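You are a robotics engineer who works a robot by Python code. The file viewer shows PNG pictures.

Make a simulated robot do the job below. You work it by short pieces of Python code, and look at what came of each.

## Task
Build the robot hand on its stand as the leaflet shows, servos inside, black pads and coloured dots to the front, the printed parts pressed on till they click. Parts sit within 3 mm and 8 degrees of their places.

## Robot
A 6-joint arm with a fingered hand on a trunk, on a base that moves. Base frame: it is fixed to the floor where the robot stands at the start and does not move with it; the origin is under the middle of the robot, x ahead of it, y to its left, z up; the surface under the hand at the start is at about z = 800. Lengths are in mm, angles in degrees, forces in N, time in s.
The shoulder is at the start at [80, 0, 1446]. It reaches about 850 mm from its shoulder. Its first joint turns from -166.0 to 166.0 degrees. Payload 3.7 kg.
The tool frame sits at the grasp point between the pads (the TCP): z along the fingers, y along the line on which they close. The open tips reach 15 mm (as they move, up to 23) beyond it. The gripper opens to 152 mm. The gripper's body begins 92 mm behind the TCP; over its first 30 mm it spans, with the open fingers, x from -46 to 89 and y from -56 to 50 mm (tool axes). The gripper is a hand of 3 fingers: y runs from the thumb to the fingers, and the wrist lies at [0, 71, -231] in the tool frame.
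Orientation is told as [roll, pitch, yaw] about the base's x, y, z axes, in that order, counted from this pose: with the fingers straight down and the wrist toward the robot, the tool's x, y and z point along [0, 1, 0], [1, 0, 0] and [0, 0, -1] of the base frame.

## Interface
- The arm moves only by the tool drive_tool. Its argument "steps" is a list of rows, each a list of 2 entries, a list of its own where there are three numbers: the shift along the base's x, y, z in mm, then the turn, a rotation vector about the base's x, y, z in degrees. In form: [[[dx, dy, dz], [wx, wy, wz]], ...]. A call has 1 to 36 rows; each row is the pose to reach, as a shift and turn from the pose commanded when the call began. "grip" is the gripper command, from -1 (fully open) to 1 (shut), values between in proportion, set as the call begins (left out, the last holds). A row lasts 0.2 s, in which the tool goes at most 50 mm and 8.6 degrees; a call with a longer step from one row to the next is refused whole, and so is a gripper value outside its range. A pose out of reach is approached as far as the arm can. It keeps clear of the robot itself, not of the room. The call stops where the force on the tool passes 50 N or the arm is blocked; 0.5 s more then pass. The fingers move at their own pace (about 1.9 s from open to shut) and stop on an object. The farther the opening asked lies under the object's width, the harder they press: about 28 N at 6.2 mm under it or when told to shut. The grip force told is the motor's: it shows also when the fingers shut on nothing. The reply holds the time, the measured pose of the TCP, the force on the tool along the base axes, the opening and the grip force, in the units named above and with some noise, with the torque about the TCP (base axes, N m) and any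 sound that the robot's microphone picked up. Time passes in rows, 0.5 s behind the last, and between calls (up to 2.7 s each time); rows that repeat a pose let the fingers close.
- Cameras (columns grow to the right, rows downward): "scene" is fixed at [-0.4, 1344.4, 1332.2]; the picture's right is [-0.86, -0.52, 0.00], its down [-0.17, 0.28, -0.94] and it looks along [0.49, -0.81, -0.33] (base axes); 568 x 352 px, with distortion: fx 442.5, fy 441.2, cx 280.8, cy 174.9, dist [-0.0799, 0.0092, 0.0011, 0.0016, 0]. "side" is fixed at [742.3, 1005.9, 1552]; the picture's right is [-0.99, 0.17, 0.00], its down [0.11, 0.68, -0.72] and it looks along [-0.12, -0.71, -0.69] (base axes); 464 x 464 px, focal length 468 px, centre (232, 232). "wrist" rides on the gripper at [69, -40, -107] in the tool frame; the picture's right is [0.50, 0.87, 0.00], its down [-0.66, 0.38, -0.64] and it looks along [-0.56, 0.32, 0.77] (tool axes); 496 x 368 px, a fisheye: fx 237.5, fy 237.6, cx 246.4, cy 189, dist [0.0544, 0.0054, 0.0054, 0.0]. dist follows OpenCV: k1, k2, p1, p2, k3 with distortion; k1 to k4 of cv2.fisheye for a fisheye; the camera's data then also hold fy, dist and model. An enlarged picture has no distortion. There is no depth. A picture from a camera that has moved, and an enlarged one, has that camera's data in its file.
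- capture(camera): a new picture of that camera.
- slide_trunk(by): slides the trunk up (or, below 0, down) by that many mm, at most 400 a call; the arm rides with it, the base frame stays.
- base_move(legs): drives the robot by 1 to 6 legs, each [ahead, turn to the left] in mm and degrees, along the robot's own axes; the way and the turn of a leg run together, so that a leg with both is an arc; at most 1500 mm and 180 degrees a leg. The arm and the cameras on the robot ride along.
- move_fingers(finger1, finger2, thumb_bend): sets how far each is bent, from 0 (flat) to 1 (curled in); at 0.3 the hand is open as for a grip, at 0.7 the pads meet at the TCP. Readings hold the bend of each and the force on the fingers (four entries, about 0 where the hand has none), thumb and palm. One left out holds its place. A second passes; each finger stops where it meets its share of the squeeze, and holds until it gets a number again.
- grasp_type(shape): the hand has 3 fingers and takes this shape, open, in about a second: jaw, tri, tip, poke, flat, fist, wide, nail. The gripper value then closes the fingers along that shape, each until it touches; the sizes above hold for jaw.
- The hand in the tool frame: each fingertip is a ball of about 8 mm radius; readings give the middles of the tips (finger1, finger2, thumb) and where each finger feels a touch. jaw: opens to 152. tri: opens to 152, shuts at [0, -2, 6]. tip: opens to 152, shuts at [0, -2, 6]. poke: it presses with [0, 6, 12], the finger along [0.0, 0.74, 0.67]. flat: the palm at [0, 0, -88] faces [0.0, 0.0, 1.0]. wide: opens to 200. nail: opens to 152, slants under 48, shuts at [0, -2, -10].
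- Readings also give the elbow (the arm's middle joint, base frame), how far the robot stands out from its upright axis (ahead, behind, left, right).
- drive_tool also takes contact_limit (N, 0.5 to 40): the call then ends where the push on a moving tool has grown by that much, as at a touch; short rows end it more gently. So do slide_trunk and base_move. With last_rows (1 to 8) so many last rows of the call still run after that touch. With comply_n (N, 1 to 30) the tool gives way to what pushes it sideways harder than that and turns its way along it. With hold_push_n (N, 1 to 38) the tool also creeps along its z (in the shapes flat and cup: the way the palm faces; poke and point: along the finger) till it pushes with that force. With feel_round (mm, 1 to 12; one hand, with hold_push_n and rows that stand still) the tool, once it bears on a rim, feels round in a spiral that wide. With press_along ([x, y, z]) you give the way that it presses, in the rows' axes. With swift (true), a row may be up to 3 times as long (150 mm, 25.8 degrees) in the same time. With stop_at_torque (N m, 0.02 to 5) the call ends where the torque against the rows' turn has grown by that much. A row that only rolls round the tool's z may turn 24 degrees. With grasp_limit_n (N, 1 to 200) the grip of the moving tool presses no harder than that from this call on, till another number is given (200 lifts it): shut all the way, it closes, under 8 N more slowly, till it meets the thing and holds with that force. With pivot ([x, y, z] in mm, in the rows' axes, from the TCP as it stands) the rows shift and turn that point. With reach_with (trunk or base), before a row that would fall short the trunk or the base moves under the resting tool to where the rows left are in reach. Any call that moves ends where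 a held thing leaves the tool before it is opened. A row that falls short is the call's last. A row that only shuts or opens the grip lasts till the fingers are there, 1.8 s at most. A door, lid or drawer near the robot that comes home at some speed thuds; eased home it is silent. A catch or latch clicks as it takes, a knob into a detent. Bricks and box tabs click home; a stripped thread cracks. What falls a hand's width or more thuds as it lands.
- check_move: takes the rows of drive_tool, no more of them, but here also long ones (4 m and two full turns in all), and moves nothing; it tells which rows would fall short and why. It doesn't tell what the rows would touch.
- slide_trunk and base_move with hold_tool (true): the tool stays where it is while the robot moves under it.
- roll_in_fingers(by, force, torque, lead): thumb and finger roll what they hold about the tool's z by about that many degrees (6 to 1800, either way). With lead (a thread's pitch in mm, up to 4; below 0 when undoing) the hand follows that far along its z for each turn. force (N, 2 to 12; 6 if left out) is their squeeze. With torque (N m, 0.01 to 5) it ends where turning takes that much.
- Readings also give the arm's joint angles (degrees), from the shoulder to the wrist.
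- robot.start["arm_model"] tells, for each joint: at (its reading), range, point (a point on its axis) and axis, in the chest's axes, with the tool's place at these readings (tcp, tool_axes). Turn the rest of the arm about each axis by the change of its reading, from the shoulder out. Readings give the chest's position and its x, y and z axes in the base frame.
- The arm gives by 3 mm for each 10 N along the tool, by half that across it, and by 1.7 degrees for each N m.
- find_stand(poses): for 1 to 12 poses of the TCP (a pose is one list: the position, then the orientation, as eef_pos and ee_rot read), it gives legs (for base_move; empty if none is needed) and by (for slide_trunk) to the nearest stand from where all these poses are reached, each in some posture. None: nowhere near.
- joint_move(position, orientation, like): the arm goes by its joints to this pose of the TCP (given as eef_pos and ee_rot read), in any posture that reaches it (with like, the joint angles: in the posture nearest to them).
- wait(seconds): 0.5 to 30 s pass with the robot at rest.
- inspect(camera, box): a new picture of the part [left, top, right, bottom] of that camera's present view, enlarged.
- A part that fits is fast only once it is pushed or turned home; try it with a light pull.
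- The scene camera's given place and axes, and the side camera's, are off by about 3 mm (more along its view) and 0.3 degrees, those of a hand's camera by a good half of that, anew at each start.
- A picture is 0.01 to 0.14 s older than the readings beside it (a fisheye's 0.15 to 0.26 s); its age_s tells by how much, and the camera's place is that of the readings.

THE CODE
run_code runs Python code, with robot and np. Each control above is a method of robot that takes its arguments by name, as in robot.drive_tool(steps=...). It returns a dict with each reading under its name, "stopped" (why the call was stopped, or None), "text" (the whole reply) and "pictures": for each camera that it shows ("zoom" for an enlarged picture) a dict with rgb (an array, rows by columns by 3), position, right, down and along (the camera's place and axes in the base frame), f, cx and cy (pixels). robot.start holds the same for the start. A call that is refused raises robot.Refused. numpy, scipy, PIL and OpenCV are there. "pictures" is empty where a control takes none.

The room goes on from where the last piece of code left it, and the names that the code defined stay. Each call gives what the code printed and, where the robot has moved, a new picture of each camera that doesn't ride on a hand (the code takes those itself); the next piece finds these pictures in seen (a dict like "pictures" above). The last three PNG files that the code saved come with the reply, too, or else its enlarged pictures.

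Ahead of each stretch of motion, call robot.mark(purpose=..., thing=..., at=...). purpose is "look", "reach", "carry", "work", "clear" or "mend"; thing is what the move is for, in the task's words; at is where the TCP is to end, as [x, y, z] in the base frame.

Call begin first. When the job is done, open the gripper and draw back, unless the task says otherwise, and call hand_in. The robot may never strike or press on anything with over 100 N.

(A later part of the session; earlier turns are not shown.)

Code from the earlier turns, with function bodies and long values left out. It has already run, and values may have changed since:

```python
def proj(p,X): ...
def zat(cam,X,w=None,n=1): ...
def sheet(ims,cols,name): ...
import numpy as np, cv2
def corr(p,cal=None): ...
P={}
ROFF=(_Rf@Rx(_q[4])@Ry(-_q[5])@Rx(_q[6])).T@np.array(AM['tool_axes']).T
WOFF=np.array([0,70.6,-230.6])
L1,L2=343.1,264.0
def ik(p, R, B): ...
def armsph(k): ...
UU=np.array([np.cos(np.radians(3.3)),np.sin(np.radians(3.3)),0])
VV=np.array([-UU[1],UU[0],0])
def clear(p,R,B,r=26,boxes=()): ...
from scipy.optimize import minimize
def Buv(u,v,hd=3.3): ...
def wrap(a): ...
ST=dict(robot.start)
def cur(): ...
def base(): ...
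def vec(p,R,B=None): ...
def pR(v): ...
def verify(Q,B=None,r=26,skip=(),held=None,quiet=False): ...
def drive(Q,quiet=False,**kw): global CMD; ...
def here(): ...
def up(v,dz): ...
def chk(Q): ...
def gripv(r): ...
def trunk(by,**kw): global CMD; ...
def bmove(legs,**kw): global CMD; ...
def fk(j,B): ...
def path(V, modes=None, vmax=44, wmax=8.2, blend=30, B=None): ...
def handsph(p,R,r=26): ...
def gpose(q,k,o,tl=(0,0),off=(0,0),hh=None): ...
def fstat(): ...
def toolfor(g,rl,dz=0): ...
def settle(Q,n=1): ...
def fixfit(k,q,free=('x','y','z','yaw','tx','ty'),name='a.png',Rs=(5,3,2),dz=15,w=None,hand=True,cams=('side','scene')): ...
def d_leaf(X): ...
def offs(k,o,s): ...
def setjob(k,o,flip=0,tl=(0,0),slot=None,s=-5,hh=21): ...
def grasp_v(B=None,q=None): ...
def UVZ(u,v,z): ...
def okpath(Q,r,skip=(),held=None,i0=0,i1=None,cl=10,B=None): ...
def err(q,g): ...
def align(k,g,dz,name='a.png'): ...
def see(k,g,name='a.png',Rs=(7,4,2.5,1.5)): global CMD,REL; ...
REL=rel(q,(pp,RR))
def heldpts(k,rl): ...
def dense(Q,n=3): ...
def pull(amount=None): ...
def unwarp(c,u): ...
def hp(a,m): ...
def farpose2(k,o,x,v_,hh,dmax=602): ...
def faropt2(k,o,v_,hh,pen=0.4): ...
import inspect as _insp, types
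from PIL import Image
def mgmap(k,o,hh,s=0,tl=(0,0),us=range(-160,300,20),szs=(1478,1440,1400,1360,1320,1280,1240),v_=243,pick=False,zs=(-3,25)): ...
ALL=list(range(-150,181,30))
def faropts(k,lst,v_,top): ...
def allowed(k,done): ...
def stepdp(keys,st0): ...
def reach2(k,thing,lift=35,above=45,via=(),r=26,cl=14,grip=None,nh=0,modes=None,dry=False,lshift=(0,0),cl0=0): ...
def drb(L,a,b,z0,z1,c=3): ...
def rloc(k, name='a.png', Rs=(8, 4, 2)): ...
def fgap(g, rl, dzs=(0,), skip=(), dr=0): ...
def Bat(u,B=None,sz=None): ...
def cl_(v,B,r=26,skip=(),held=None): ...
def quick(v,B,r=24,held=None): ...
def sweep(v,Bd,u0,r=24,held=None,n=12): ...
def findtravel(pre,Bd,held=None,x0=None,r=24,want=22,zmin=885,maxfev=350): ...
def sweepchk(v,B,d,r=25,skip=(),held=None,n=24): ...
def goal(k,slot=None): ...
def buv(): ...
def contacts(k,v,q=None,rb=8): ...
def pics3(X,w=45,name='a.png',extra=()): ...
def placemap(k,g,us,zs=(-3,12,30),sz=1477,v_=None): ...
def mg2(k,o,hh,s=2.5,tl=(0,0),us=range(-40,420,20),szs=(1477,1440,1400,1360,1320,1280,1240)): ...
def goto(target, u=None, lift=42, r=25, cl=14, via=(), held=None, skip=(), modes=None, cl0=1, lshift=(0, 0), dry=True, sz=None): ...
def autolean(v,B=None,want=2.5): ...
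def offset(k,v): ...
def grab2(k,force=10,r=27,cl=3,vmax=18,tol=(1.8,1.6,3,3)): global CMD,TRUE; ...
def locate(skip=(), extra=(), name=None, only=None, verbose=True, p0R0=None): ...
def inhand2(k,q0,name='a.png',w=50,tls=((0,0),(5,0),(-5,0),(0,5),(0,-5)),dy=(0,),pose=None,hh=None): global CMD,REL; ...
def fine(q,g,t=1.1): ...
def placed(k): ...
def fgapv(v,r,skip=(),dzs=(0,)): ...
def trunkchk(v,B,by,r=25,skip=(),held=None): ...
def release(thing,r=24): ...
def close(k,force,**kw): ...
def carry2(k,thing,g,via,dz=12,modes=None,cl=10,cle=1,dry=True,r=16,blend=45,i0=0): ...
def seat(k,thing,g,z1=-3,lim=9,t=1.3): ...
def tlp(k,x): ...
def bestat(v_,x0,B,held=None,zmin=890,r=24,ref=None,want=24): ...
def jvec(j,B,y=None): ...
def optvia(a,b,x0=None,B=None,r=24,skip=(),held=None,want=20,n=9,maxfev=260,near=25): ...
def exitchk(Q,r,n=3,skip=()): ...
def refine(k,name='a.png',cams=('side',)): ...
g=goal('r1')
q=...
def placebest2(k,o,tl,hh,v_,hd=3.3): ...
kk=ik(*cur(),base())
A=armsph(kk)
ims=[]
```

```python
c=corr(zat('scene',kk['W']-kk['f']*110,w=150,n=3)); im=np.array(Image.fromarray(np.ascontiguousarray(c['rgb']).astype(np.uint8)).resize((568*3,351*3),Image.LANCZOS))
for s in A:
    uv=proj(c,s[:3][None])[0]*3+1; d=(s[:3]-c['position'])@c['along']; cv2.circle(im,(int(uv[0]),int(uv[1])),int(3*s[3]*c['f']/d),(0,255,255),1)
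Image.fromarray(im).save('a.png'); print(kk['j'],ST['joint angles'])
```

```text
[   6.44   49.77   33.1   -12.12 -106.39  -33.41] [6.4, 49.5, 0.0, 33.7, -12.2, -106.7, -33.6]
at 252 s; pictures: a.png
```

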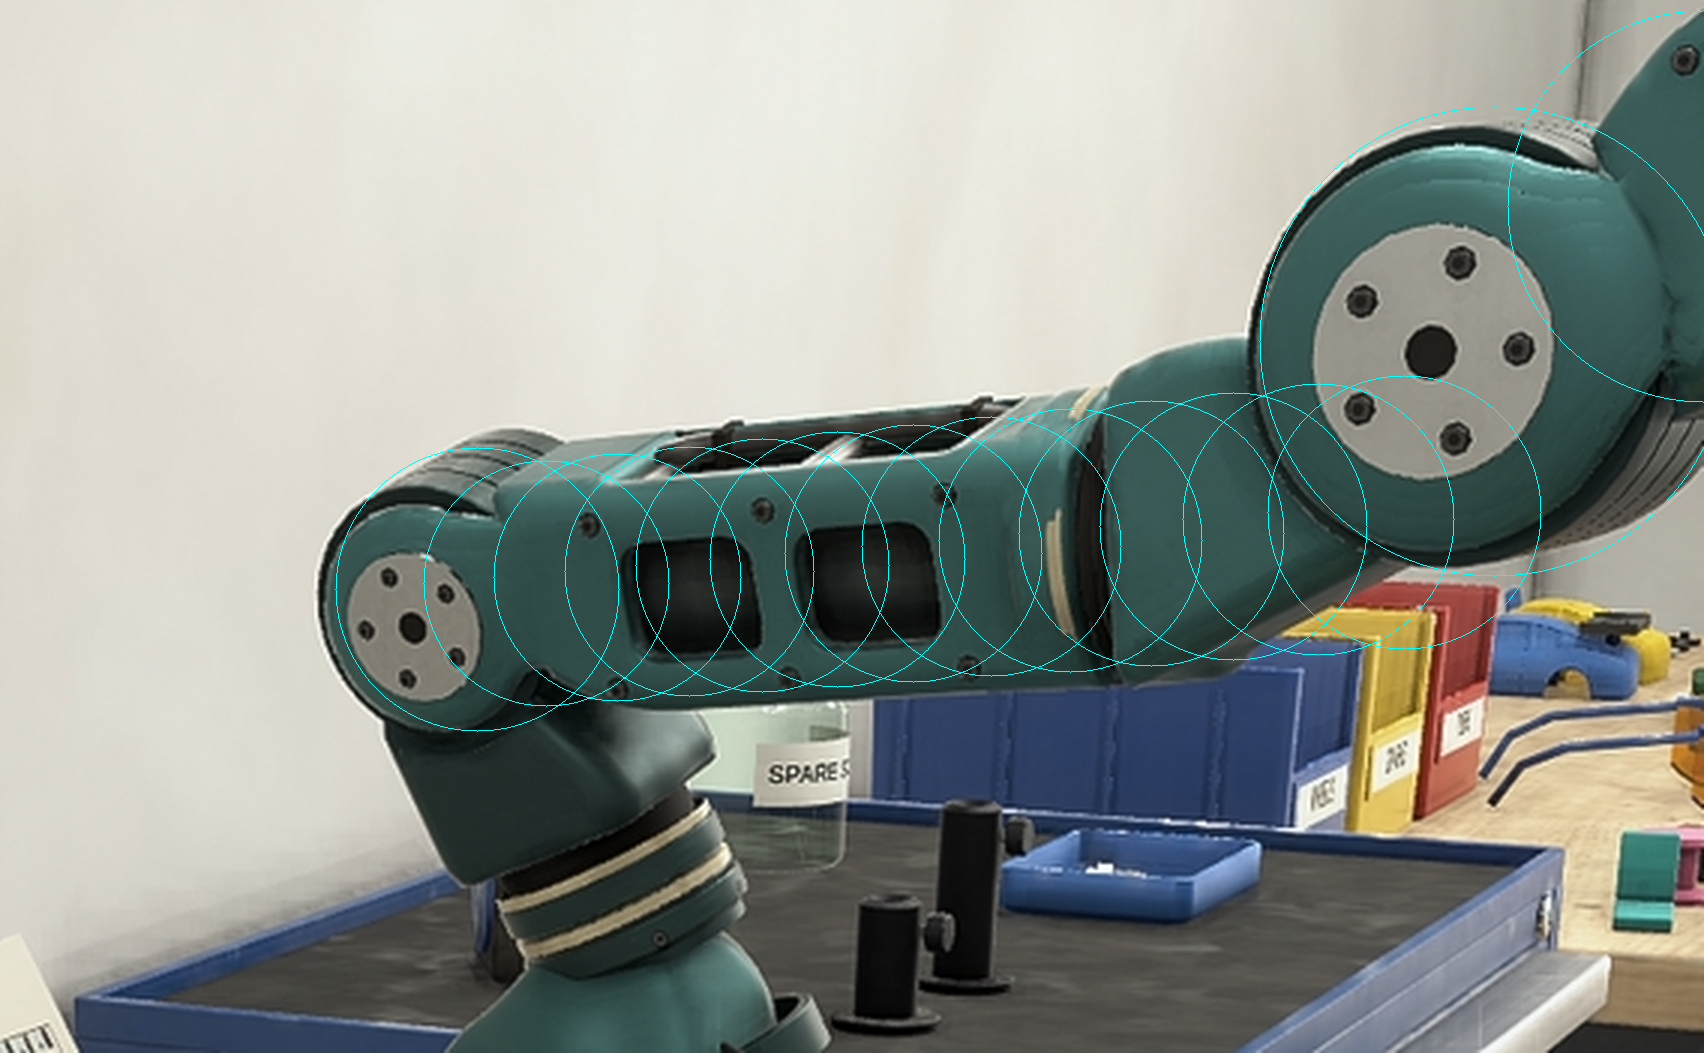

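```python
def fbox(p,R,B):
    k=ik(p,R,B); j=k['j']; az=B[2]-j[0]; f=k['f']; lat=np.array([-np.sin(np.radians(az)),np.cos(np.radians(az)),0]); upv=np.cross(f,lat)
    ax=np.cross(f,R@ROFF.T[:,0]); ax/=np.linalg.norm(ax); n2=np.cross(f,ax)   # wrist pitch axis = the forearm's lateral axis
    pts=np.array([k['W']-f*s+ax*a+n2*b for s in np.arange(30,200,4) for a,b in ((21.5,21.5),(21.5,-21.5),(-21.5,21.5),(-21.5,-21.5),(0,21.5),(0,-21.5),(21.5,0),(-21.5,0))])
    return (d_leaf(pts)-7).min(),j[3],k['mg']
def handgap(p,R,r=24):
    H=handsph(p,R,r); return (d_leaf(H[:,:3])-H[:,3]).min(),(1003-H[:,:3]@UU-H[:,3]).min()
def y2pose(o,x,hh,u,v_=244,dmax=603,hd=3.3,s=2.5):
    q=P['y2']; p,R=gpose(q,'y2',o,tlp('y2',x),offs('y2',o,s),hh); W=p+R@WOFF; B3=Buv(u,v_,hd); kk=ik(p,R,(*B3,1400)); rho=np.hypot(*(kk['W']-kk['S'])[:2])
    return p,R,(*B3,min(1478,W[2]+np.sqrt(max(0,dmax**2-rho**2))))
print(L1+L2)
for u in (400,407):
  for o in (-60,-30,0,30,120):
    def f(x):
        p,R,B_=y2pose(o,x,20,u); a,_,m=fbox(p,R,B_); l,w_=handgap(p,R); w2=1003-(p+R@WOFF)@UU-40; return -(min(a,l,w_+2,w2+2,20)-0.25*np.hypot(*x))
    s=min((minimize(f,x0,method='Nelder-Mead',options=dict(initial_simplex=np.array([x0,x0+[5,0],x0+[0,-5]]),xatol=.3,fatol=.2,maxfev=70)) for x0 in (np.array([-10,-10.]),np.array([3,2.]))),key=lambda s:s.fun)
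    p,R,B_=y2pose(o,s.x,20,u); print(u,o,s.x.round(1),'sz',round(B_[3]),'forearm,roll,mg',np.round(fbox(p,R,B_),1),'hand leaf/wall',np.round(handgap(p,R),1))
Image.new('RGB',(8,8)).save('a.png')
```

```text
607.1
400 -60 [ 0.3 -3.2] sz 1372 forearm,roll,mg [-7.  34.1  4.1] hand leaf/wall [32.7 -9. ]
400 -30 [-18.4  -8.1] sz 1420 forearm,roll,mg [8.7 8.9 4.1] hand leaf/wall [30.2  6.9]
400 0 [-6.6 -8.8] sz 1384 forearm,roll,mg [8.5 0.4 4.1] hand leaf/wall [ 8.5 19.3]
400 30 [ 0.6 -9.8] sz 1381 forearm,roll,mg [  8.7 -12.4   4.1] hand leaf/wall [ 4.1 24.3]
400 120 [11.5  4. ] sz 1422 forearm,roll,mg [  7.5 -30.2   4.1] hand leaf/wall [25.4  8.3]
407 -60 [-12.1  -7.4] sz 1444 forearm,roll,mg [-0.7 26.8  4.1] hand leaf/wall [24.9 -2.5]
407 -30 [-16.   -8.8] sz 1429 forearm,roll,mg [ 9.8 10.6  4.1] hand leaf/wall [30.   7.8]
407 0 [-3.8 -8.6] sz 1387 forearm,roll,mg [8.7 1.9 4.1] hand leaf/wall [ 8.7 19.5]
407 30 [ 0.2 -9.8] sz 1392 forearm,roll,mg [ 11.9 -12.7   4.1] hand leaf/wall [ 4.1 24.3]
407 120 [10.8  4.2] sz 1430 forearm,roll,mg [  9.5 -31.4   4.1] hand leaf/wall [25.7  8.1]
at 252 s; pictures: a.png
```

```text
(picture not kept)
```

```python
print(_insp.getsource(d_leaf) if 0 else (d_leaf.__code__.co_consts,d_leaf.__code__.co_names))
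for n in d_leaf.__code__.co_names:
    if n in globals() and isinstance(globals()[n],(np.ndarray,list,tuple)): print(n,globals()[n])
print(robot.start['arm_model']['range'])
a=robot.inspect(camera='side',box=[70,150,250,330])['pictures']['zoom']['rgb']; b=robot.inspect(camera='scene',box=[170,95,340,235])['pictures']['zoom']['rgb']
sheet([np.array(Image.fromarray(x).resize((x.shape[1]*2,x.shape[0]*2),Image.LANCZOS)) for x in (a,b)],2,'a.png')
```

```text
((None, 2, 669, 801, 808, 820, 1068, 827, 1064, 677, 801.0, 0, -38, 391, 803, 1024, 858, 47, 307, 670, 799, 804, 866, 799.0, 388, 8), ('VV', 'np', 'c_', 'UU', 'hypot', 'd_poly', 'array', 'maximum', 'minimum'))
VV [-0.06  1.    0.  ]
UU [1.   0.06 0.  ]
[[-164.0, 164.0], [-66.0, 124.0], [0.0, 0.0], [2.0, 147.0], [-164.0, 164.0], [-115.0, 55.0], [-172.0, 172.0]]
at 252 s; pictures: none, as the robot has not moved
```

```python
a=robot.inspect(camera='side',box=[70,150,250,330])['pictures']['zoom']['rgb']; b=robot.inspect(camera='scene',box=[170,95,340,235])['pictures']['zoom']['rgb']
Image.fromarray(a).resize((a.shape[1]*2,a.shape[0]*2),Image.LANCZOS).save('c.png'); Image.fromarray(b).resize((b.shape[1]*2,b.shape[0]*2),Image.LANCZOS).save('d.png')
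```

```text
at 252 s; pictures: c.png, d.png
```

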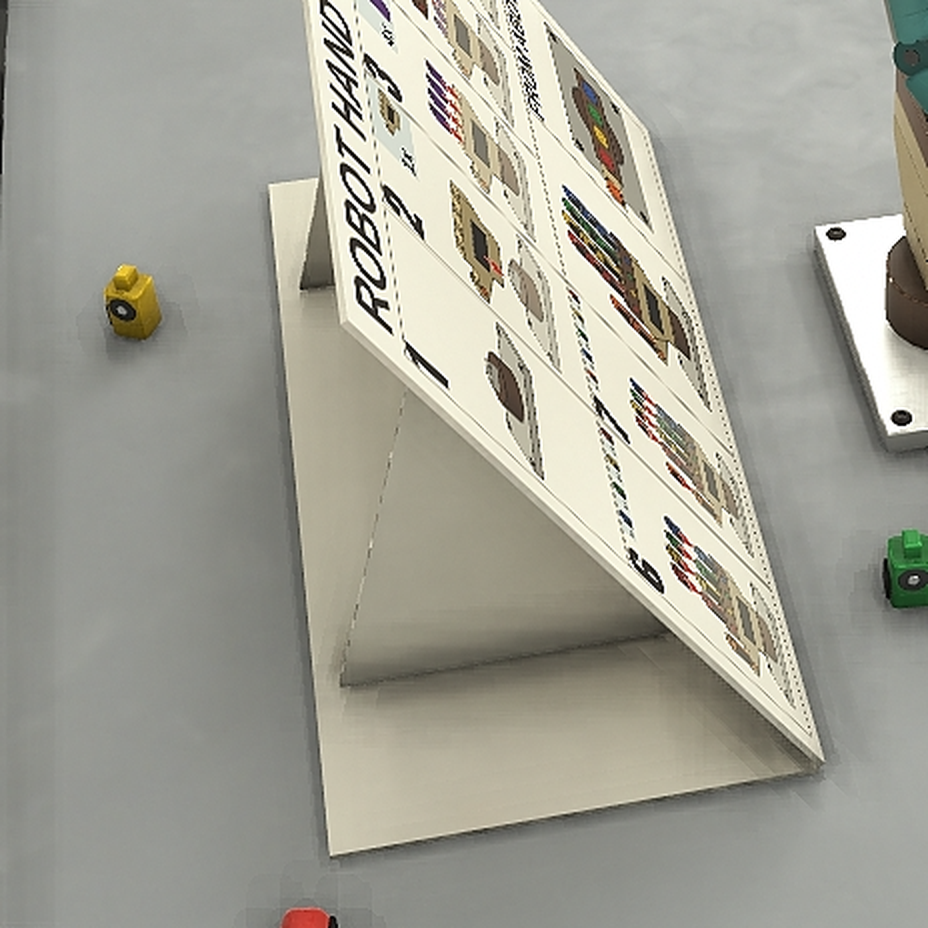

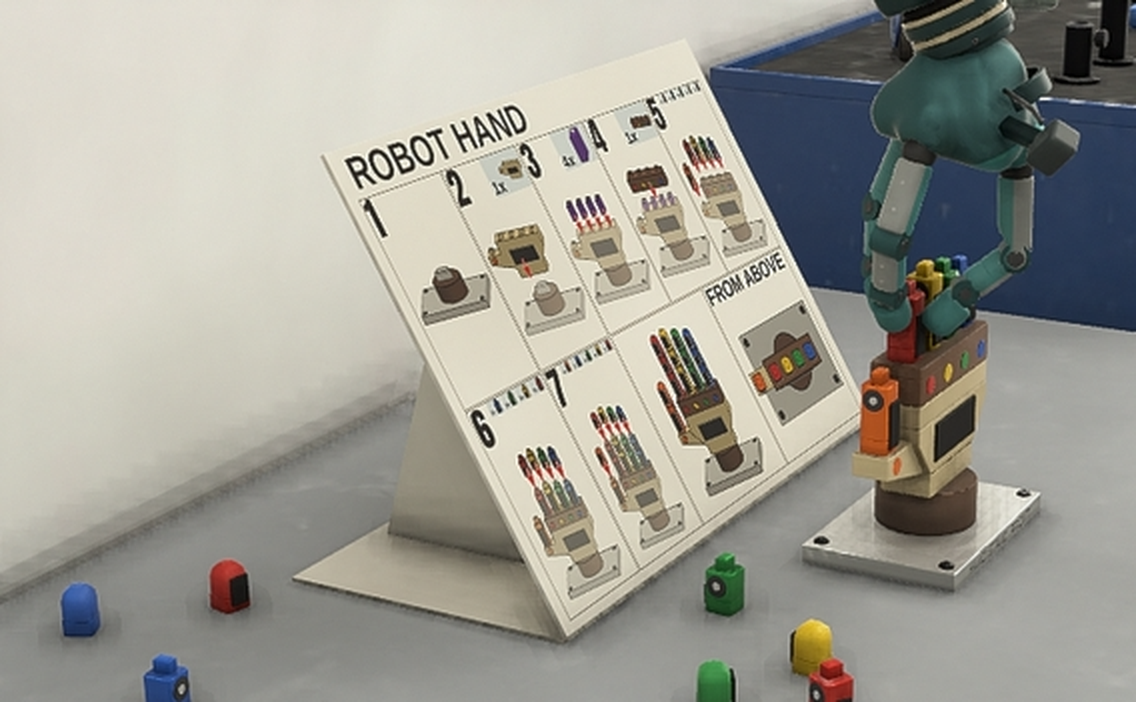

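```python
for u in (400,405):
  for x in [(-4,-8),(-6,-9),(-8,-10),(-8,-12),(-10,-12),(-12,-10),(-12,-13),(-5,-13),(-14,-12)]:
    o_=[]
    for dm in (603,605):
        p,R,B_=y2pose(0,x,20,u,dmax=dm); o_.append((round(B_[3]),np.round(fbox(p,R,B_)[:2]).tolist()))
    setjob('y2',0,0,tlp('y2',x),None,s=2.5,hh=20)
    print(u,x,o_,np.round(handgap(p,R),1),[(float(c[0]),c[1][2]) for c in contacts('y2',vec(p,R))])
Image.new('RGB',(8,8)).save('a.png')
```

```text
400 (-4, -8) [(1373, [6.0, 2.0]), (1377, [11.0, 2.0])] [ 9.4 18.9] [(19.6, 21.4), (19.6, 21.7), (14.6, 17.7)]
400 (-6, -9) [(1385, [8.0, 1.0]), (1389, [14.0, 1.0])] [ 8.2 19.7] [(19.6, 21.2), (19.6, 22.4), (14.7, 17.3)]
400 (-8, -10) [(1396, [10.0, -0.0]), (1399, [15.0, -0.0])] [ 7.1 20.4] [(19.5, 21.1), (19.7, 23.1), (14.8, 16.8)]
400 (-8, -12) [(1409, [11.0, 0.0]), (1412, [16.0, 0.0])] [ 5.2 22.5] [(19.5, 21.6), (19.7, 23.2), (14.9, 16.3)]
400 (-10, -12) [(1412, [12.0, -1.0]), (1415, [16.0, -1.0])] [ 5.1 22.2] [(19.5, 21.2), (19.8, 23.9), (15.0, 16.1)]
400 (-12, -10) [(1402, [12.0, -3.0]), (1406, [17.0, -3.0])] [ 6.9 20. ] [(19.6, 20.3), (19.9, 24.5), (14.9, 16.4)]
400 (-12, -13) [(1421, [12.0, -2.0]), (1424, [17.0, -2.0])] [ 4.1 23. ] [(19.5, 21.1), (19.9, 24.6), (15.1, 15.7)]
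400 (-5, -13) [(1409, [9.0, 2.0]), (1412, [13.0, 2.0])] [ 4.3 23.9] [(19.6, 22.5), (19.6, 22.2), (14.9, 16.4)]
400 (-14, -12) [(1417, [13.0, -4.0]), (1420, [18.0, -4.0])] [ 4.9 21.7] [(19.5, 20.4), (20.0, 25.2), (15.1, 15.7)]
405 (-4, -8) [(1380, [8.0, 2.0]), (1384, [13.0, 2.0])] [ 9.4 18.9] [(19.6, 21.4), (19.6, 21.7), (14.6, 17.7)]
405 (-6, -9) [(1392, [10.0, 1.0]), (1396, [16.0, 1.0])] [ 8.2 19.7] [(19.6, 21.2), (19.6, 22.4), (14.7, 17.3)]
405 (-8, -10) [(1403, [12.0, -0.0]), (1406, [17.0, -0.0])] [ 7.1 20.4] [(19.5, 21.1), (19.7, 23.1), (14.8, 16.8)]
405 (-8, -12) [(1415, [12.0, 0.0]), (1419, [17.0, 0.0])] [ 5.2 22.5] [(19.5, 21.6), (19.7, 23.2), (14.9, 16.3)]
405 (-10, -12) [(1418, [13.0, -1.0]), (1422, [18.0, -1.0])] [ 5.1 22.2] [(19.5, 21.2), (19.8, 23.9), (15.0, 16.1)]
405 (-12, -10) [(1409, [14.0, -3.0]), (1412, [19.0, -3.0])] [ 6.9 20. ] [(19.6, 20.3), (19.9, 24.5), (14.9, 16.4)]
405 (-12, -13) [(1427, [14.0, -2.0]), (1430, [18.0, -2.0])] [ 4.1 23. ] [(19.5, 21.1), (19.9, 24.6), (15.1, 15.7)]
405 (-5, -13) [(1415, [10.0, 2.0]), (1419, [15.0, 2.0])] [ 4.3 23.9] [(19.6, 22.5), (19.6, 22.2), (14.9, 16.4)]
405 (-14, -12) [(1423, [14.0, -4.0]), (1427, [19.0, -4.0])] [ 4.9 21.7] [(19.5, 20.4), (20.0, 25.2), (15.1, 15.7)]
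at 252 s; pictures: a.png
```

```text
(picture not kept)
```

```python
B=base(); B=(*B[:3],1479); Bd,dist=Bat(400,B); print(Bd,dist)
setjob('y2',0,0,tlp('y2',(-10,-10)),None,s=2.5,hh=19.5); gv=grasp_v(Bd); print(gv)
def szfor(v,B,d=604):
    p,R=pR(v); kk=ik(p,R,(*B[:3],1400)); rho=np.hypot(*(kk['W']-kk['S'])[:2]); return kk['W'][2]+np.sqrt(d**2-rho**2)
szg=szfor(gv,Bd); pre=up(gv,1479-szg); print(szg,pre,quick(pre,Bd,25))
x=np.array([pre[:3]@UU,pre[2]+10,pre[3],pre[4],pre[5]]); COR=[]
for v_ in (110,170,243,320,400,460,510):
    x,p_=bestat(v_,x,Bd,zmin=895); COR.append(p_)
Image.new('RGB',(8,8)).save('a.png')
```

```text
(np.float64(385.2872095126181), np.float64(266.68855790450584), 3.2, 1479) 442.27682337710735
[922.46 112.98 825.43 -23.35 -10.   -10.  ]
1400.4701667315985 [922.46 112.98 903.96 -23.35 -10.   -10.  ] (np.float64(3.1000000000000227), {'leaf': np.float64(25.609080889297154), 'wall': np.float64(18.268684929866595), 'table': np.float64(306.60532405382855), 'col': np.float64(199.69723779282992)})
110 [927. 912. -24. -10. -10.] 7 28 19
170 [930. 912. -27. -10. -19.] 7 25 27
243 [930. 912. -27. -10. -19.] 8 25 27
320 [930. 912. -27. -10. -19.] 11 27 27
400 [930. 912. -27. -10. -19.] 17 38 27
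460 [930. 912. -27. -10. -19.] 17 76 27
510 [930. 912. -27. -10. -23.] 7 102 31
at 252 s; pictures: a.png
```

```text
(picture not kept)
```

```python
print([ (r_,fgapv(here(),r_,('r1',))) for r_ in (20,26,32,38)])
if release('red base link',38):
    r=trunk(ST['trunk travel left (down, up)'][1]-0.5); print(buv())
    T=np.r_[UVZ(912,505,912),-24,-8,-20]; print(quick(T,Bd,25))
    Q,d,ok=goto(T,400,lift=6,lshift=(-2,50),r=38,modes='LJ',cl=10); print(Q.round()[::2]); exitchk(Q,38)
Image.new('RGB',(8,8)).save('e.png')
```

```text
[(20, {'y1': 3.2, 'g1': 21.3, 'bar': 17.8}), (26, {'y1': 5.7, 'bar': 20.0}), (32, {'y1': 9.5, 'bar': 20.8}), (38, {'y1': 14.0})]
tips [[32.7, 19.0, 5.5], [-32.6, 19.3, 5.6], [0.2, -38.5, 5.6]] r [37.8 37.9 38.5] ff [0.0, 0.0, 0.0, 0.0, 0.0, 0.0] bend [0.54, 0.54, 0.54] {}
t=254.1 pos=[542.6, 216.0, 979.6] rot=[2.5, -13.6, 28.0] F=[0.1, -0.6, 0.4] T=[-0.01, -0.02, -0.01] w=59.9 gf=0.1 stop=None {}
u -42.9 v 244.0 hd 3.2 sz 1477.5
(np.float64(16.38136394312562), {'leaf': np.float64(91.79746347995737), 'wall': np.float64(47.9694354666384), 'table': np.float64(315.3967744934221), 'col': np.float64(179.10506060865572)})
bump 0 rows 11 margin 4 clear (15, 'r1') max lean 24
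10 rows; joint margin (4.2, 0, [-0.0, 47.0, 40.0, -9.0, -111.0, -25.0]) max dj 12 near: {}
sweep {'leaf': 47, 'wall': 31, 'b2': 57, 'o3': 54}
ok True drive 443 end [439. 532. 912. -24.  -8. -20.]
[[542. 238. 982.  28.   9. -11.]
 [549. 316. 972.  21.   6. -16.]
 [542. 392. 953.   9.   2. -22.]
 [509. 462. 935.  -6.  -3. -24.]
 [460. 515. 918. -19.  -7. -22.]
 [439. 532. 912. -24.  -8. -20.]]
exit gaps {'r1': 16.3, 'y1': 13.5}
at 254 s; pictures: scene, side, e.png
```

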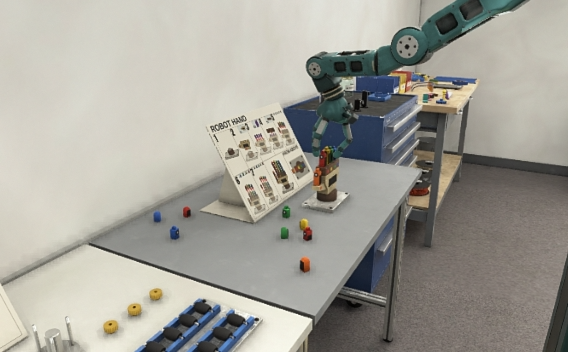

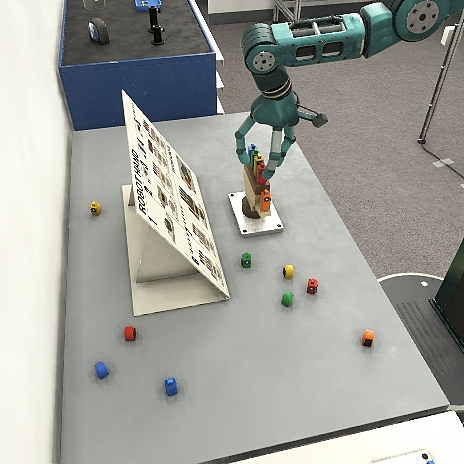

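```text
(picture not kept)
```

```python
robot.mark(purpose='reach',thing='yellow middle link',at=gv[:3].round().tolist())
r=drive(Q)
if not r['stopped']:
    d=Bat(396)[1]; r=bmove([[round(d),0]]); print(buv()); pp,RR,L=locate()
    q=fixfit('r1',P['r1'],name='a.png',w=60,dz=22); print(err(q,goal('r1')))
```

```text
t=256.6 pos=[440.7, 533.7, 909.9] rot=[0.8, -21.5, -24.0] F=[-0.3, -0.7, 0.2] T=[0.0, -0.03, 0.01] w=59.9 gf=0.1 stop=None {"joints allow a turn about the tool's z of": [100.0, -10.0]}
t=259.4 pos=[870.6, 559.5, 911.3] rot=[0.9, -21.5, -23.8] F=[-1.0, -0.6, 0.3] T=[0.0, 0.01, -0.01] w=59.9 gf=0.1 stop=None {}
base [ 375.1  266.6    3.4 1476.1] uv [390. 245.]
u 389.8 v 244.6 hd 3.4 sz 1476.1
locate d [ 2.48  1.05 -1.49 -0.13 -0.11  0.01] true [873.1 560.5 909.8] b2:0.10 b3:0.08
err x=0.1 y=-0.2 dz=0.0 yaw=0.1 tilt=-0.4,-0.0 q=[  0.28   0.88 422.  ]
at 259 s; pictures: scene, side, a.png
```

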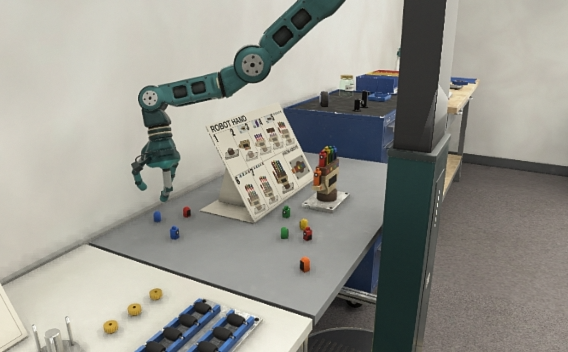

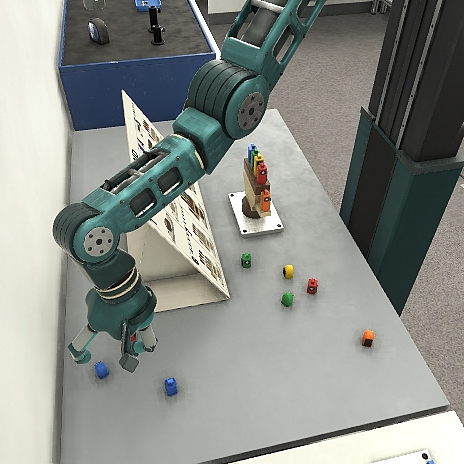

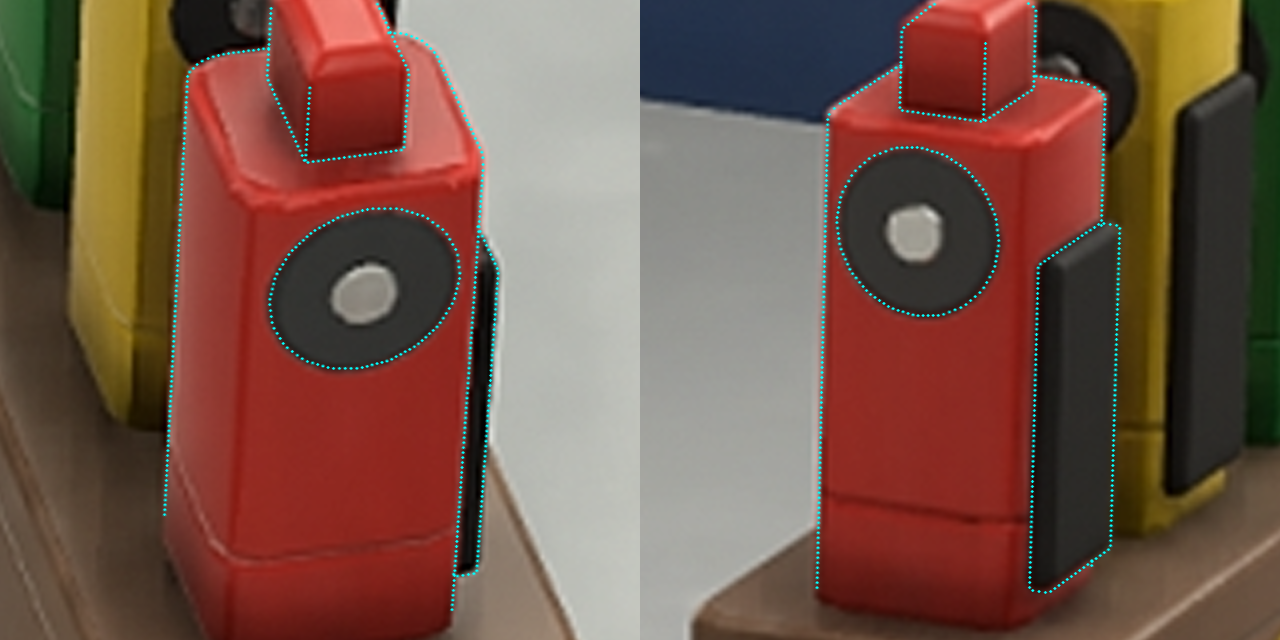

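```python
r=bmove([[13,0]]); print(buv()); B=base(); pp,RR,L=locate()
gv=grasp_v(); szg=szfor(gv,B,603.5); pre=up(gv,B[3]-szg); print(szg,pre,fbox(*pR(gv),(*B[:3],szg)))
V=[here(),np.r_[UVZ(928,430,910),-26,-10,-19],np.r_[UVZ(929,170,910),-26,-10,-18],np.r_[UVZ(927,105,pre[2]+9),-24,-10,-11],pre]
Q=settle(path(V,blend=25,vmax=38),3); m,w=verify(dense(np.vstack([here(),Q])),None,27); print(chk(Q)); print([round(fbox(*pR(v),B)[0]) for v in Q]); print([round(ik(*pR(v),B)['mg']) for v in Q])
Image.new('RGB',(8,8)).save('e.png')
```

```text
t=260.2 pos=[887.5, 560.9, 907.4] rot=[0.7, -21.1, -23.8] F=[0.0, -0.9, 0.0] T=[0.02, 0.01, 0.0] w=59.9 gf=0.1 stop=None {}
base [ 392.   266.3    3.4 1476.2] uv [407. 243.]
u 406.7 v 243.3 hd 3.4 sz 1476.2
locate d [-2.69  0.13  2.97 -0.18 -0.05 -0.1 ] true [884.8 561.  910.4] b2:0.16 b3:0.12
1409.1135262736027 [922.46 112.98 892.52 -23.35 -10.   -10.  ] (np.float64(14.401423655835377), np.float64(-1.4515543342286534), np.float64(3.6000000000000227))
52 rows; joint margin (3.6, 42, [20.0, 44.0, 26.0, -1.0, -97.0, 8.0]) max dj 4 near: {'wall': (18, 42), 'leaf': (23, 51)}
every row is in reach
[73, 60, 55, 52, 49, 48, 47, 48, 49, 52, 59, 67, 73, 77, 77, 77, 77]
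[19, 20, 17, 13, 11, 8, 7, 6, 5, 5, 7, 11, 7, 4, 4, 4, 4]
at 260 s; pictures: scene, side, e.png
```

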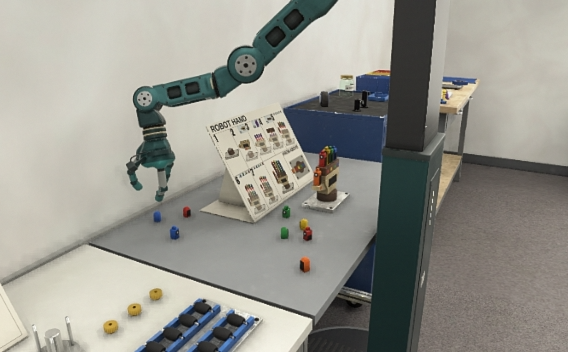

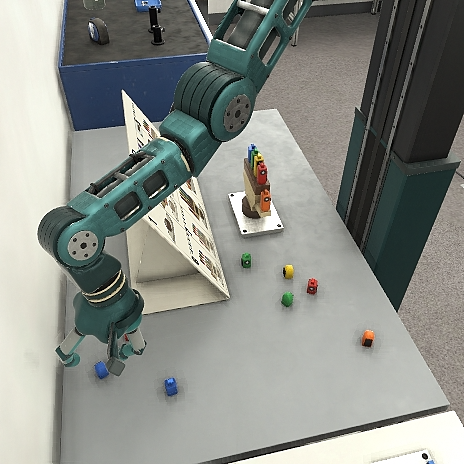

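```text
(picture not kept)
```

```python
CMD=(pp,RR); V[0]=here(); Q=settle(path(V,blend=25,vmax=38),3)
if okpath(Q,27,cl=15):
    r=drive(Q,grip=gripv(27)); print(buv()); pp,RR,L=locate(name='b.png'); print(offset('y2',vec(pp,RR))); q=refine('y2'); print(ST['joint angles'])
```

```text
17 rows; joint margin (3.6, 13, [20.0, 44.0, 26.0, -1.0, -97.0, 8.0]) max dj 11 near: {'wall': (18, 13), 'leaf': (23, 16)}
t=263.7 pos=[921.5, 111.2, 892.7] rot=[-5.0, -13.4, -22.5] F=[-1.0, -0.1, -0.5] T=[0.01, -0.05, 0.01] w=36.9 gf=0.0 stop=None {'mean force': [-0.24, -0.46, -0.38], "joints allow a turn about the tool's z of": [160.0, -180.0]}
u 404.1 v 242.8 hd 3.4 sz 1476.6
locate d [ 0.88 -0.59 -1.13 -0.02  0.05  0.01] true [922.4 110.6 891.6] y2:0.06
[-0.87  2.21 66.13  0.27]
60 err x=-0.9 y=0.9 dz=1.5 yaw=0.0 tilt=0.0,0.0 q=[  0.21   0.95 535.  ]
60 err x=-0.9 y=0.9 dz=1.5 yaw=0.0 tilt=0.0,0.0 q=[  0.21   0.95 535.  ]
60 err x=-0.9 y=0.9 dz=1.5 yaw=0.0 tilt=0.0,0.0 q=[  0.21   0.95 535.  ]
[20.5, 46.0, 0.0, 21.6, -1.5, -94.5, 7.9]
at 264 s; pictures: scene, side, b.png, a.png
```

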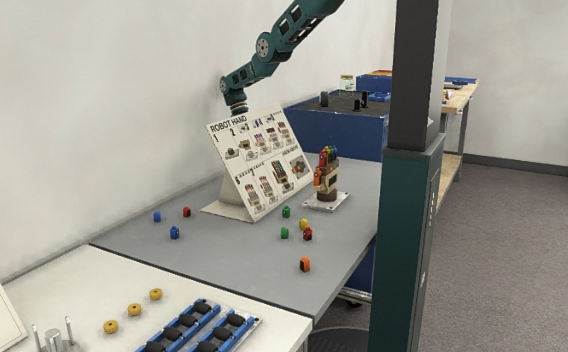

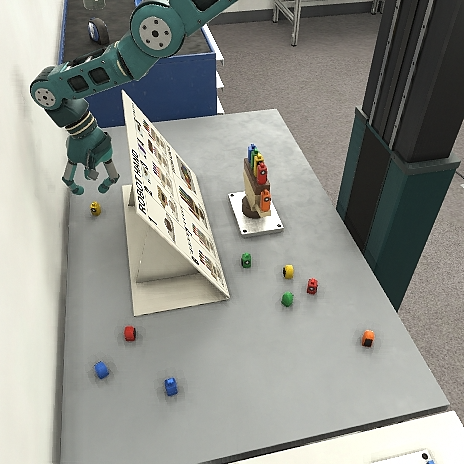

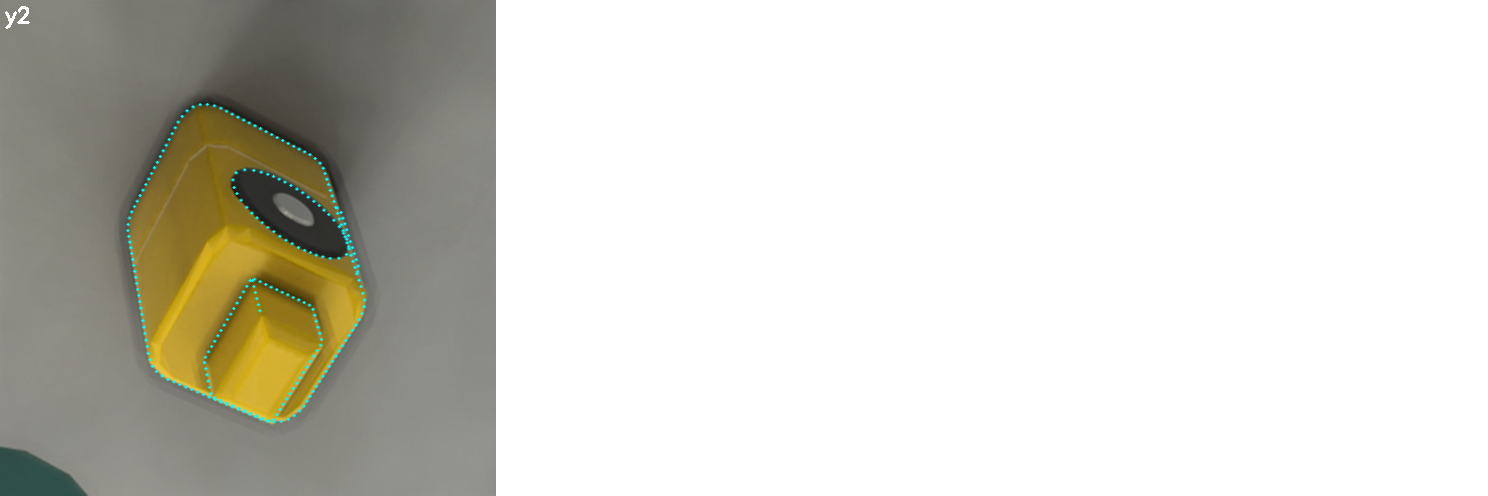

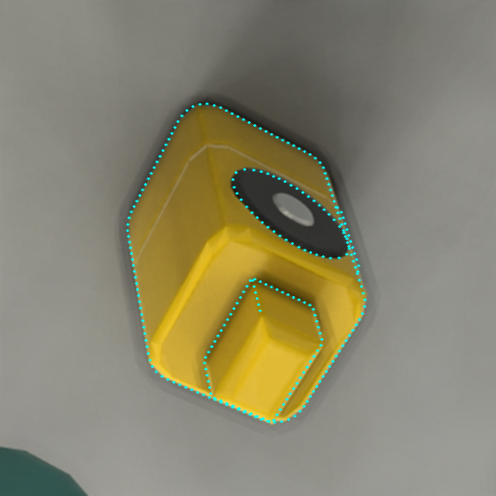

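```python
B=base(); j=np.array(ST['joint angles'])[[0,1,3,4,5,6]]; pj,Rj=fk(j,B); print('fk',pj.round(1),'gap at the bottom',fbox(pj-[0,0,66],Rj,(*B[:3],B[3]-66)))
r=trunk(-66); print(buv(),r.get('heard'),r['stopped']); pp,RR,L=locate(); CMD=TRUE=(pp,RR); print(offset('y2',vec(pp,RR)).round(1)); print(contacts('y2',vec(pp,RR)))
a=robot.inspect(camera='side',box=[40,70,200,230])['pictures']['zoom']['rgb']; Image.fromarray(a).resize((928,928),Image.LANCZOS).save('c.png')
```

```text
fk [923.8 110.8 892.9] gap at the bottom (np.float64(20.836105657716736), np.float64(-1.5000004049590645), np.float64(1.47195043863735))
t=265.1 pos=[922.0, 111.9, 825.9] rot=[-5.2, -13.3, -22.6] F=[0.3, -0.3, -0.7] T=[-0.02, -0.01, -0.02] w=36.9 gf=0.1 stop=None {}
u 404.0 v 242.9 hd 3.4 sz 1411.3 None None
locate d [ 0.44 -0.36  0.19  0.14 -0.08  0.05] true [922.4 111.5 826.1] y2:0.06
[-0.6  1.3  0.7  0.2]
[(np.float64(21.0), [8.4, 17.0, 21.0]), (np.float64(18.3), [6.9, -17.0, 23.6]), (np.float64(15.4), [-16.9, -1.5, 16.6])]
at 265 s; pictures: scene, side, c.png
```

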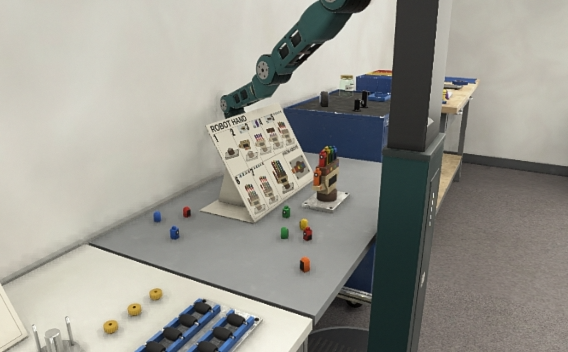

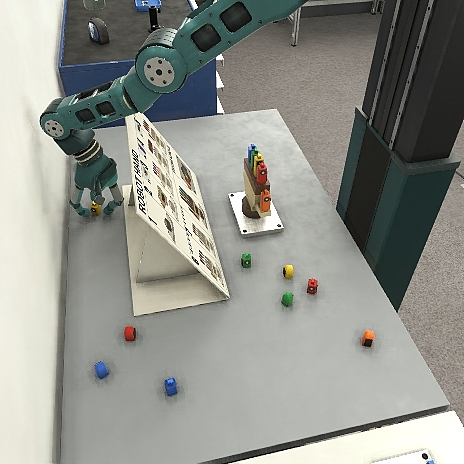

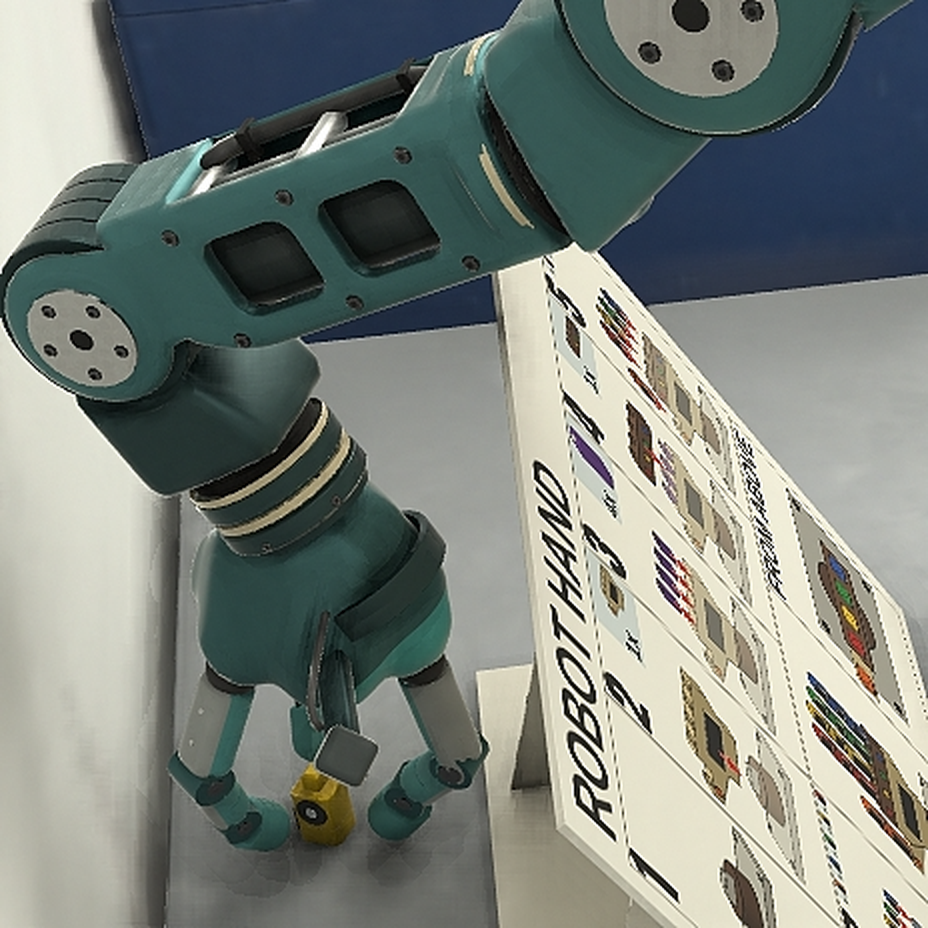

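```python
q=close('y2',8,tls=((0,0),(-5,-5),(-5,0),(0,-5),(4,0)))
```

```text
tips [[17.1, 10.5, 6.1], [-12.0, 8.3, 6.4], [0.3, -12.9, 6.1]] r [20.1 14.5 12.9] ff [7.3, 6.5, 0.1, 0.0, 6.1, 0.0] bend [0.64, 0.67, 0.67] {'touch': [[10.5, 8.2, 5.2], [-7.2, 8.0, 6.5], [0.3, -6.8, 7.7]]}
in hand: err x=0.7 y=0.4 dz=2.4 yaw=1.7 tilt=-3.3,-0.4 q=[  0.12   0.97 538.  ] scores [23. 23. 23. 23. 23.]
rel [ 3.4 -1.7 23.6]
at 267 s; pictures: scene, side, a.png
```

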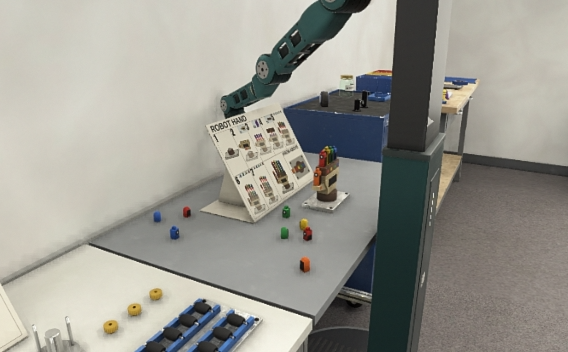

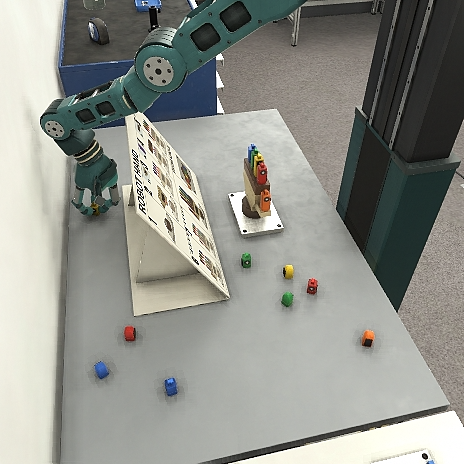

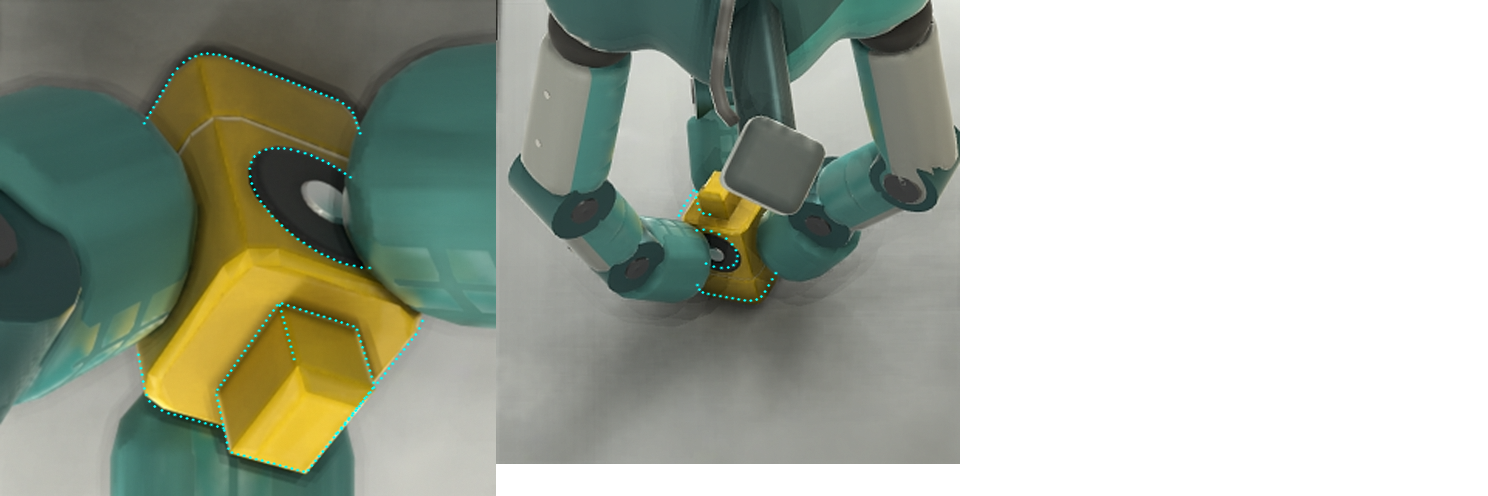

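```python
g=goal('y2'); H=heldpts('y2',REL); print(fgap(g,REL,(0,5,11)),fgap(g,REL,(0,5,11),dr=8))
upl=ST['trunk travel left (down, up)'][1]-0.5; B=base(); B2=(*B[:3],B[3]+upl); TRUE=None
def outpath(h1): return [h1,np.r_[UVZ(927,105,h1[2]+11),-24,-10,-11],np.r_[UVZ(929,170,912),-26,-10,-18],np.r_[UVZ(926,420,912),-30,-10,-18],np.r_[UVZ(890,505,915),-55,-8,-12]]
h1=up(here(),upl); Q=path(outpath(h1),blend=25,vmax=38,B=B2); m,w=verify(dense(np.vstack([h1,Q])),B2,20,('y2',),H)
if min(b[0] for b in w.values())>=15:
    robot.mark(purpose='carry',thing='yellow middle link',at=toolfor(g,REL)[0].round().tolist())
    r=trunk(upl); fstat(); Q=settle(path(outpath(here()),blend=25,vmax=38),1)
    if okpath(Q,20,('y2',),H,cl=15):
        r=drive(Q); fstat(); q=see('y2',g,Rs=(12,7,4,2,1.5)); print(vec(*toolfor(g,REL,0))); placemap('y2',g,range(140,320,20),zs=(-3,12,40),sz=1478)
        p,R=toolfor(g,REL,0); print([(u,round(clear(p,R,Bat(u)[0],20)[1]['col'])) for u in range(140,320,20)])
```

```text
{'g1': 8.9, 'y1': 6.5, 'r1': 8.0} {'g1': 10.8, 'y1': 12.3, 'r1': 9.8}
46 rows; joint margin (1.4, 0, [20.0, 46.0, 21.0, -1.0, -94.0, 8.0]) max dj 6 near: {'wall': (20, 0), 'leaf': (24, 1)}
t=268.3 pos=[921.7, 111.9, 894.6] rot=[-5.2, -13.3, -22.6] F=[0.0, -0.2, -0.4] T=[0.0, 0.01, 0.0] w=13.9 gf=8.1 stop=None {'touch': [[10.5, 8.4, 6.9], [-7.5, 6.3, 6.0], [0.7, -6.6, 7.2]]}
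tips [[17.1, 10.5, 6.1], [-12.0, 8.3, 6.4], [0.3, -12.9, 6.1]] r [20.1 14.5 12.9] ff [7.7, 7.0, 0.0, 0.0, 5.7, 0.0] bend [0.64, 0.66, 0.67] {'touch': [[10.5, 8.4, 6.9], [-7.5, 6.3, 6.0], [0.7, -6.6, 7.2]]}
16 rows; joint margin (5.8, 2, [11.0, 28.0, 60.0, 5.0, -109.0, 20.0]) max dj 14 near: {'wall': (21, 0), 'leaf': (24, 0)}
t=272.0 pos=[859.9, 555.3, 915.3] rot=[5.4, -13.3, -55.6] F=[0.4, 0.3, -0.2] T=[0.0, 0.01, 0.01] w=14.5 gf=8.1 stop=None {'touch': [[10.8, 8.1, 6.3], [-7.1, 7.9, 5.3], [0.3, -7.4, 6.7]], "joints allow a turn about the tool's z of": [70.0, -40.0]}
tips [[16.5, 9.1, 7.0], [-12.0, 8.3, 6.4], [0.3, -12.9, 6.1]] r [18.8 14.5 12.9] ff [8.1, 7.4, 0.0, 0.0, 5.0, 0.0] bend [0.65, 0.67, 0.67] {'touch': [[10.8, 8.1, 6.3], [-7.1, 7.9, 5.3], [0.3, -7.4, 6.7]]}
locate d [ 0.57  1.71 -0.24 -0.16 -0.01 -0.08] true [860.5 557.  915.1] b3:0.14 b2:0.11
err x=321.2 y=367.1 dz=-81.8 yaw=123.9 tilt=3.5,-7.6 q=[  0.23   0.92 676.  ] | slip [-0.1  0.5  0.7] | arm off [1.  1.6 0.1]
[ 550.1   191.5   997.52 -178.01    2.64   12.01]
u     140  160  180  200  220  240  260  280  300
  -3    3    4    5    6    7    9   11   13   12
  12    3    4    4    5    7    8   10   12    9
  40    2    3    3    4    5    7    8    7    4
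[(140, 127), (160, 120), (180, 113), (200, 105), (220, 95), (240, 78), (260, 61), (280, 46), (300, 31)]
at 272 s; pictures: scene, side, a.png
```

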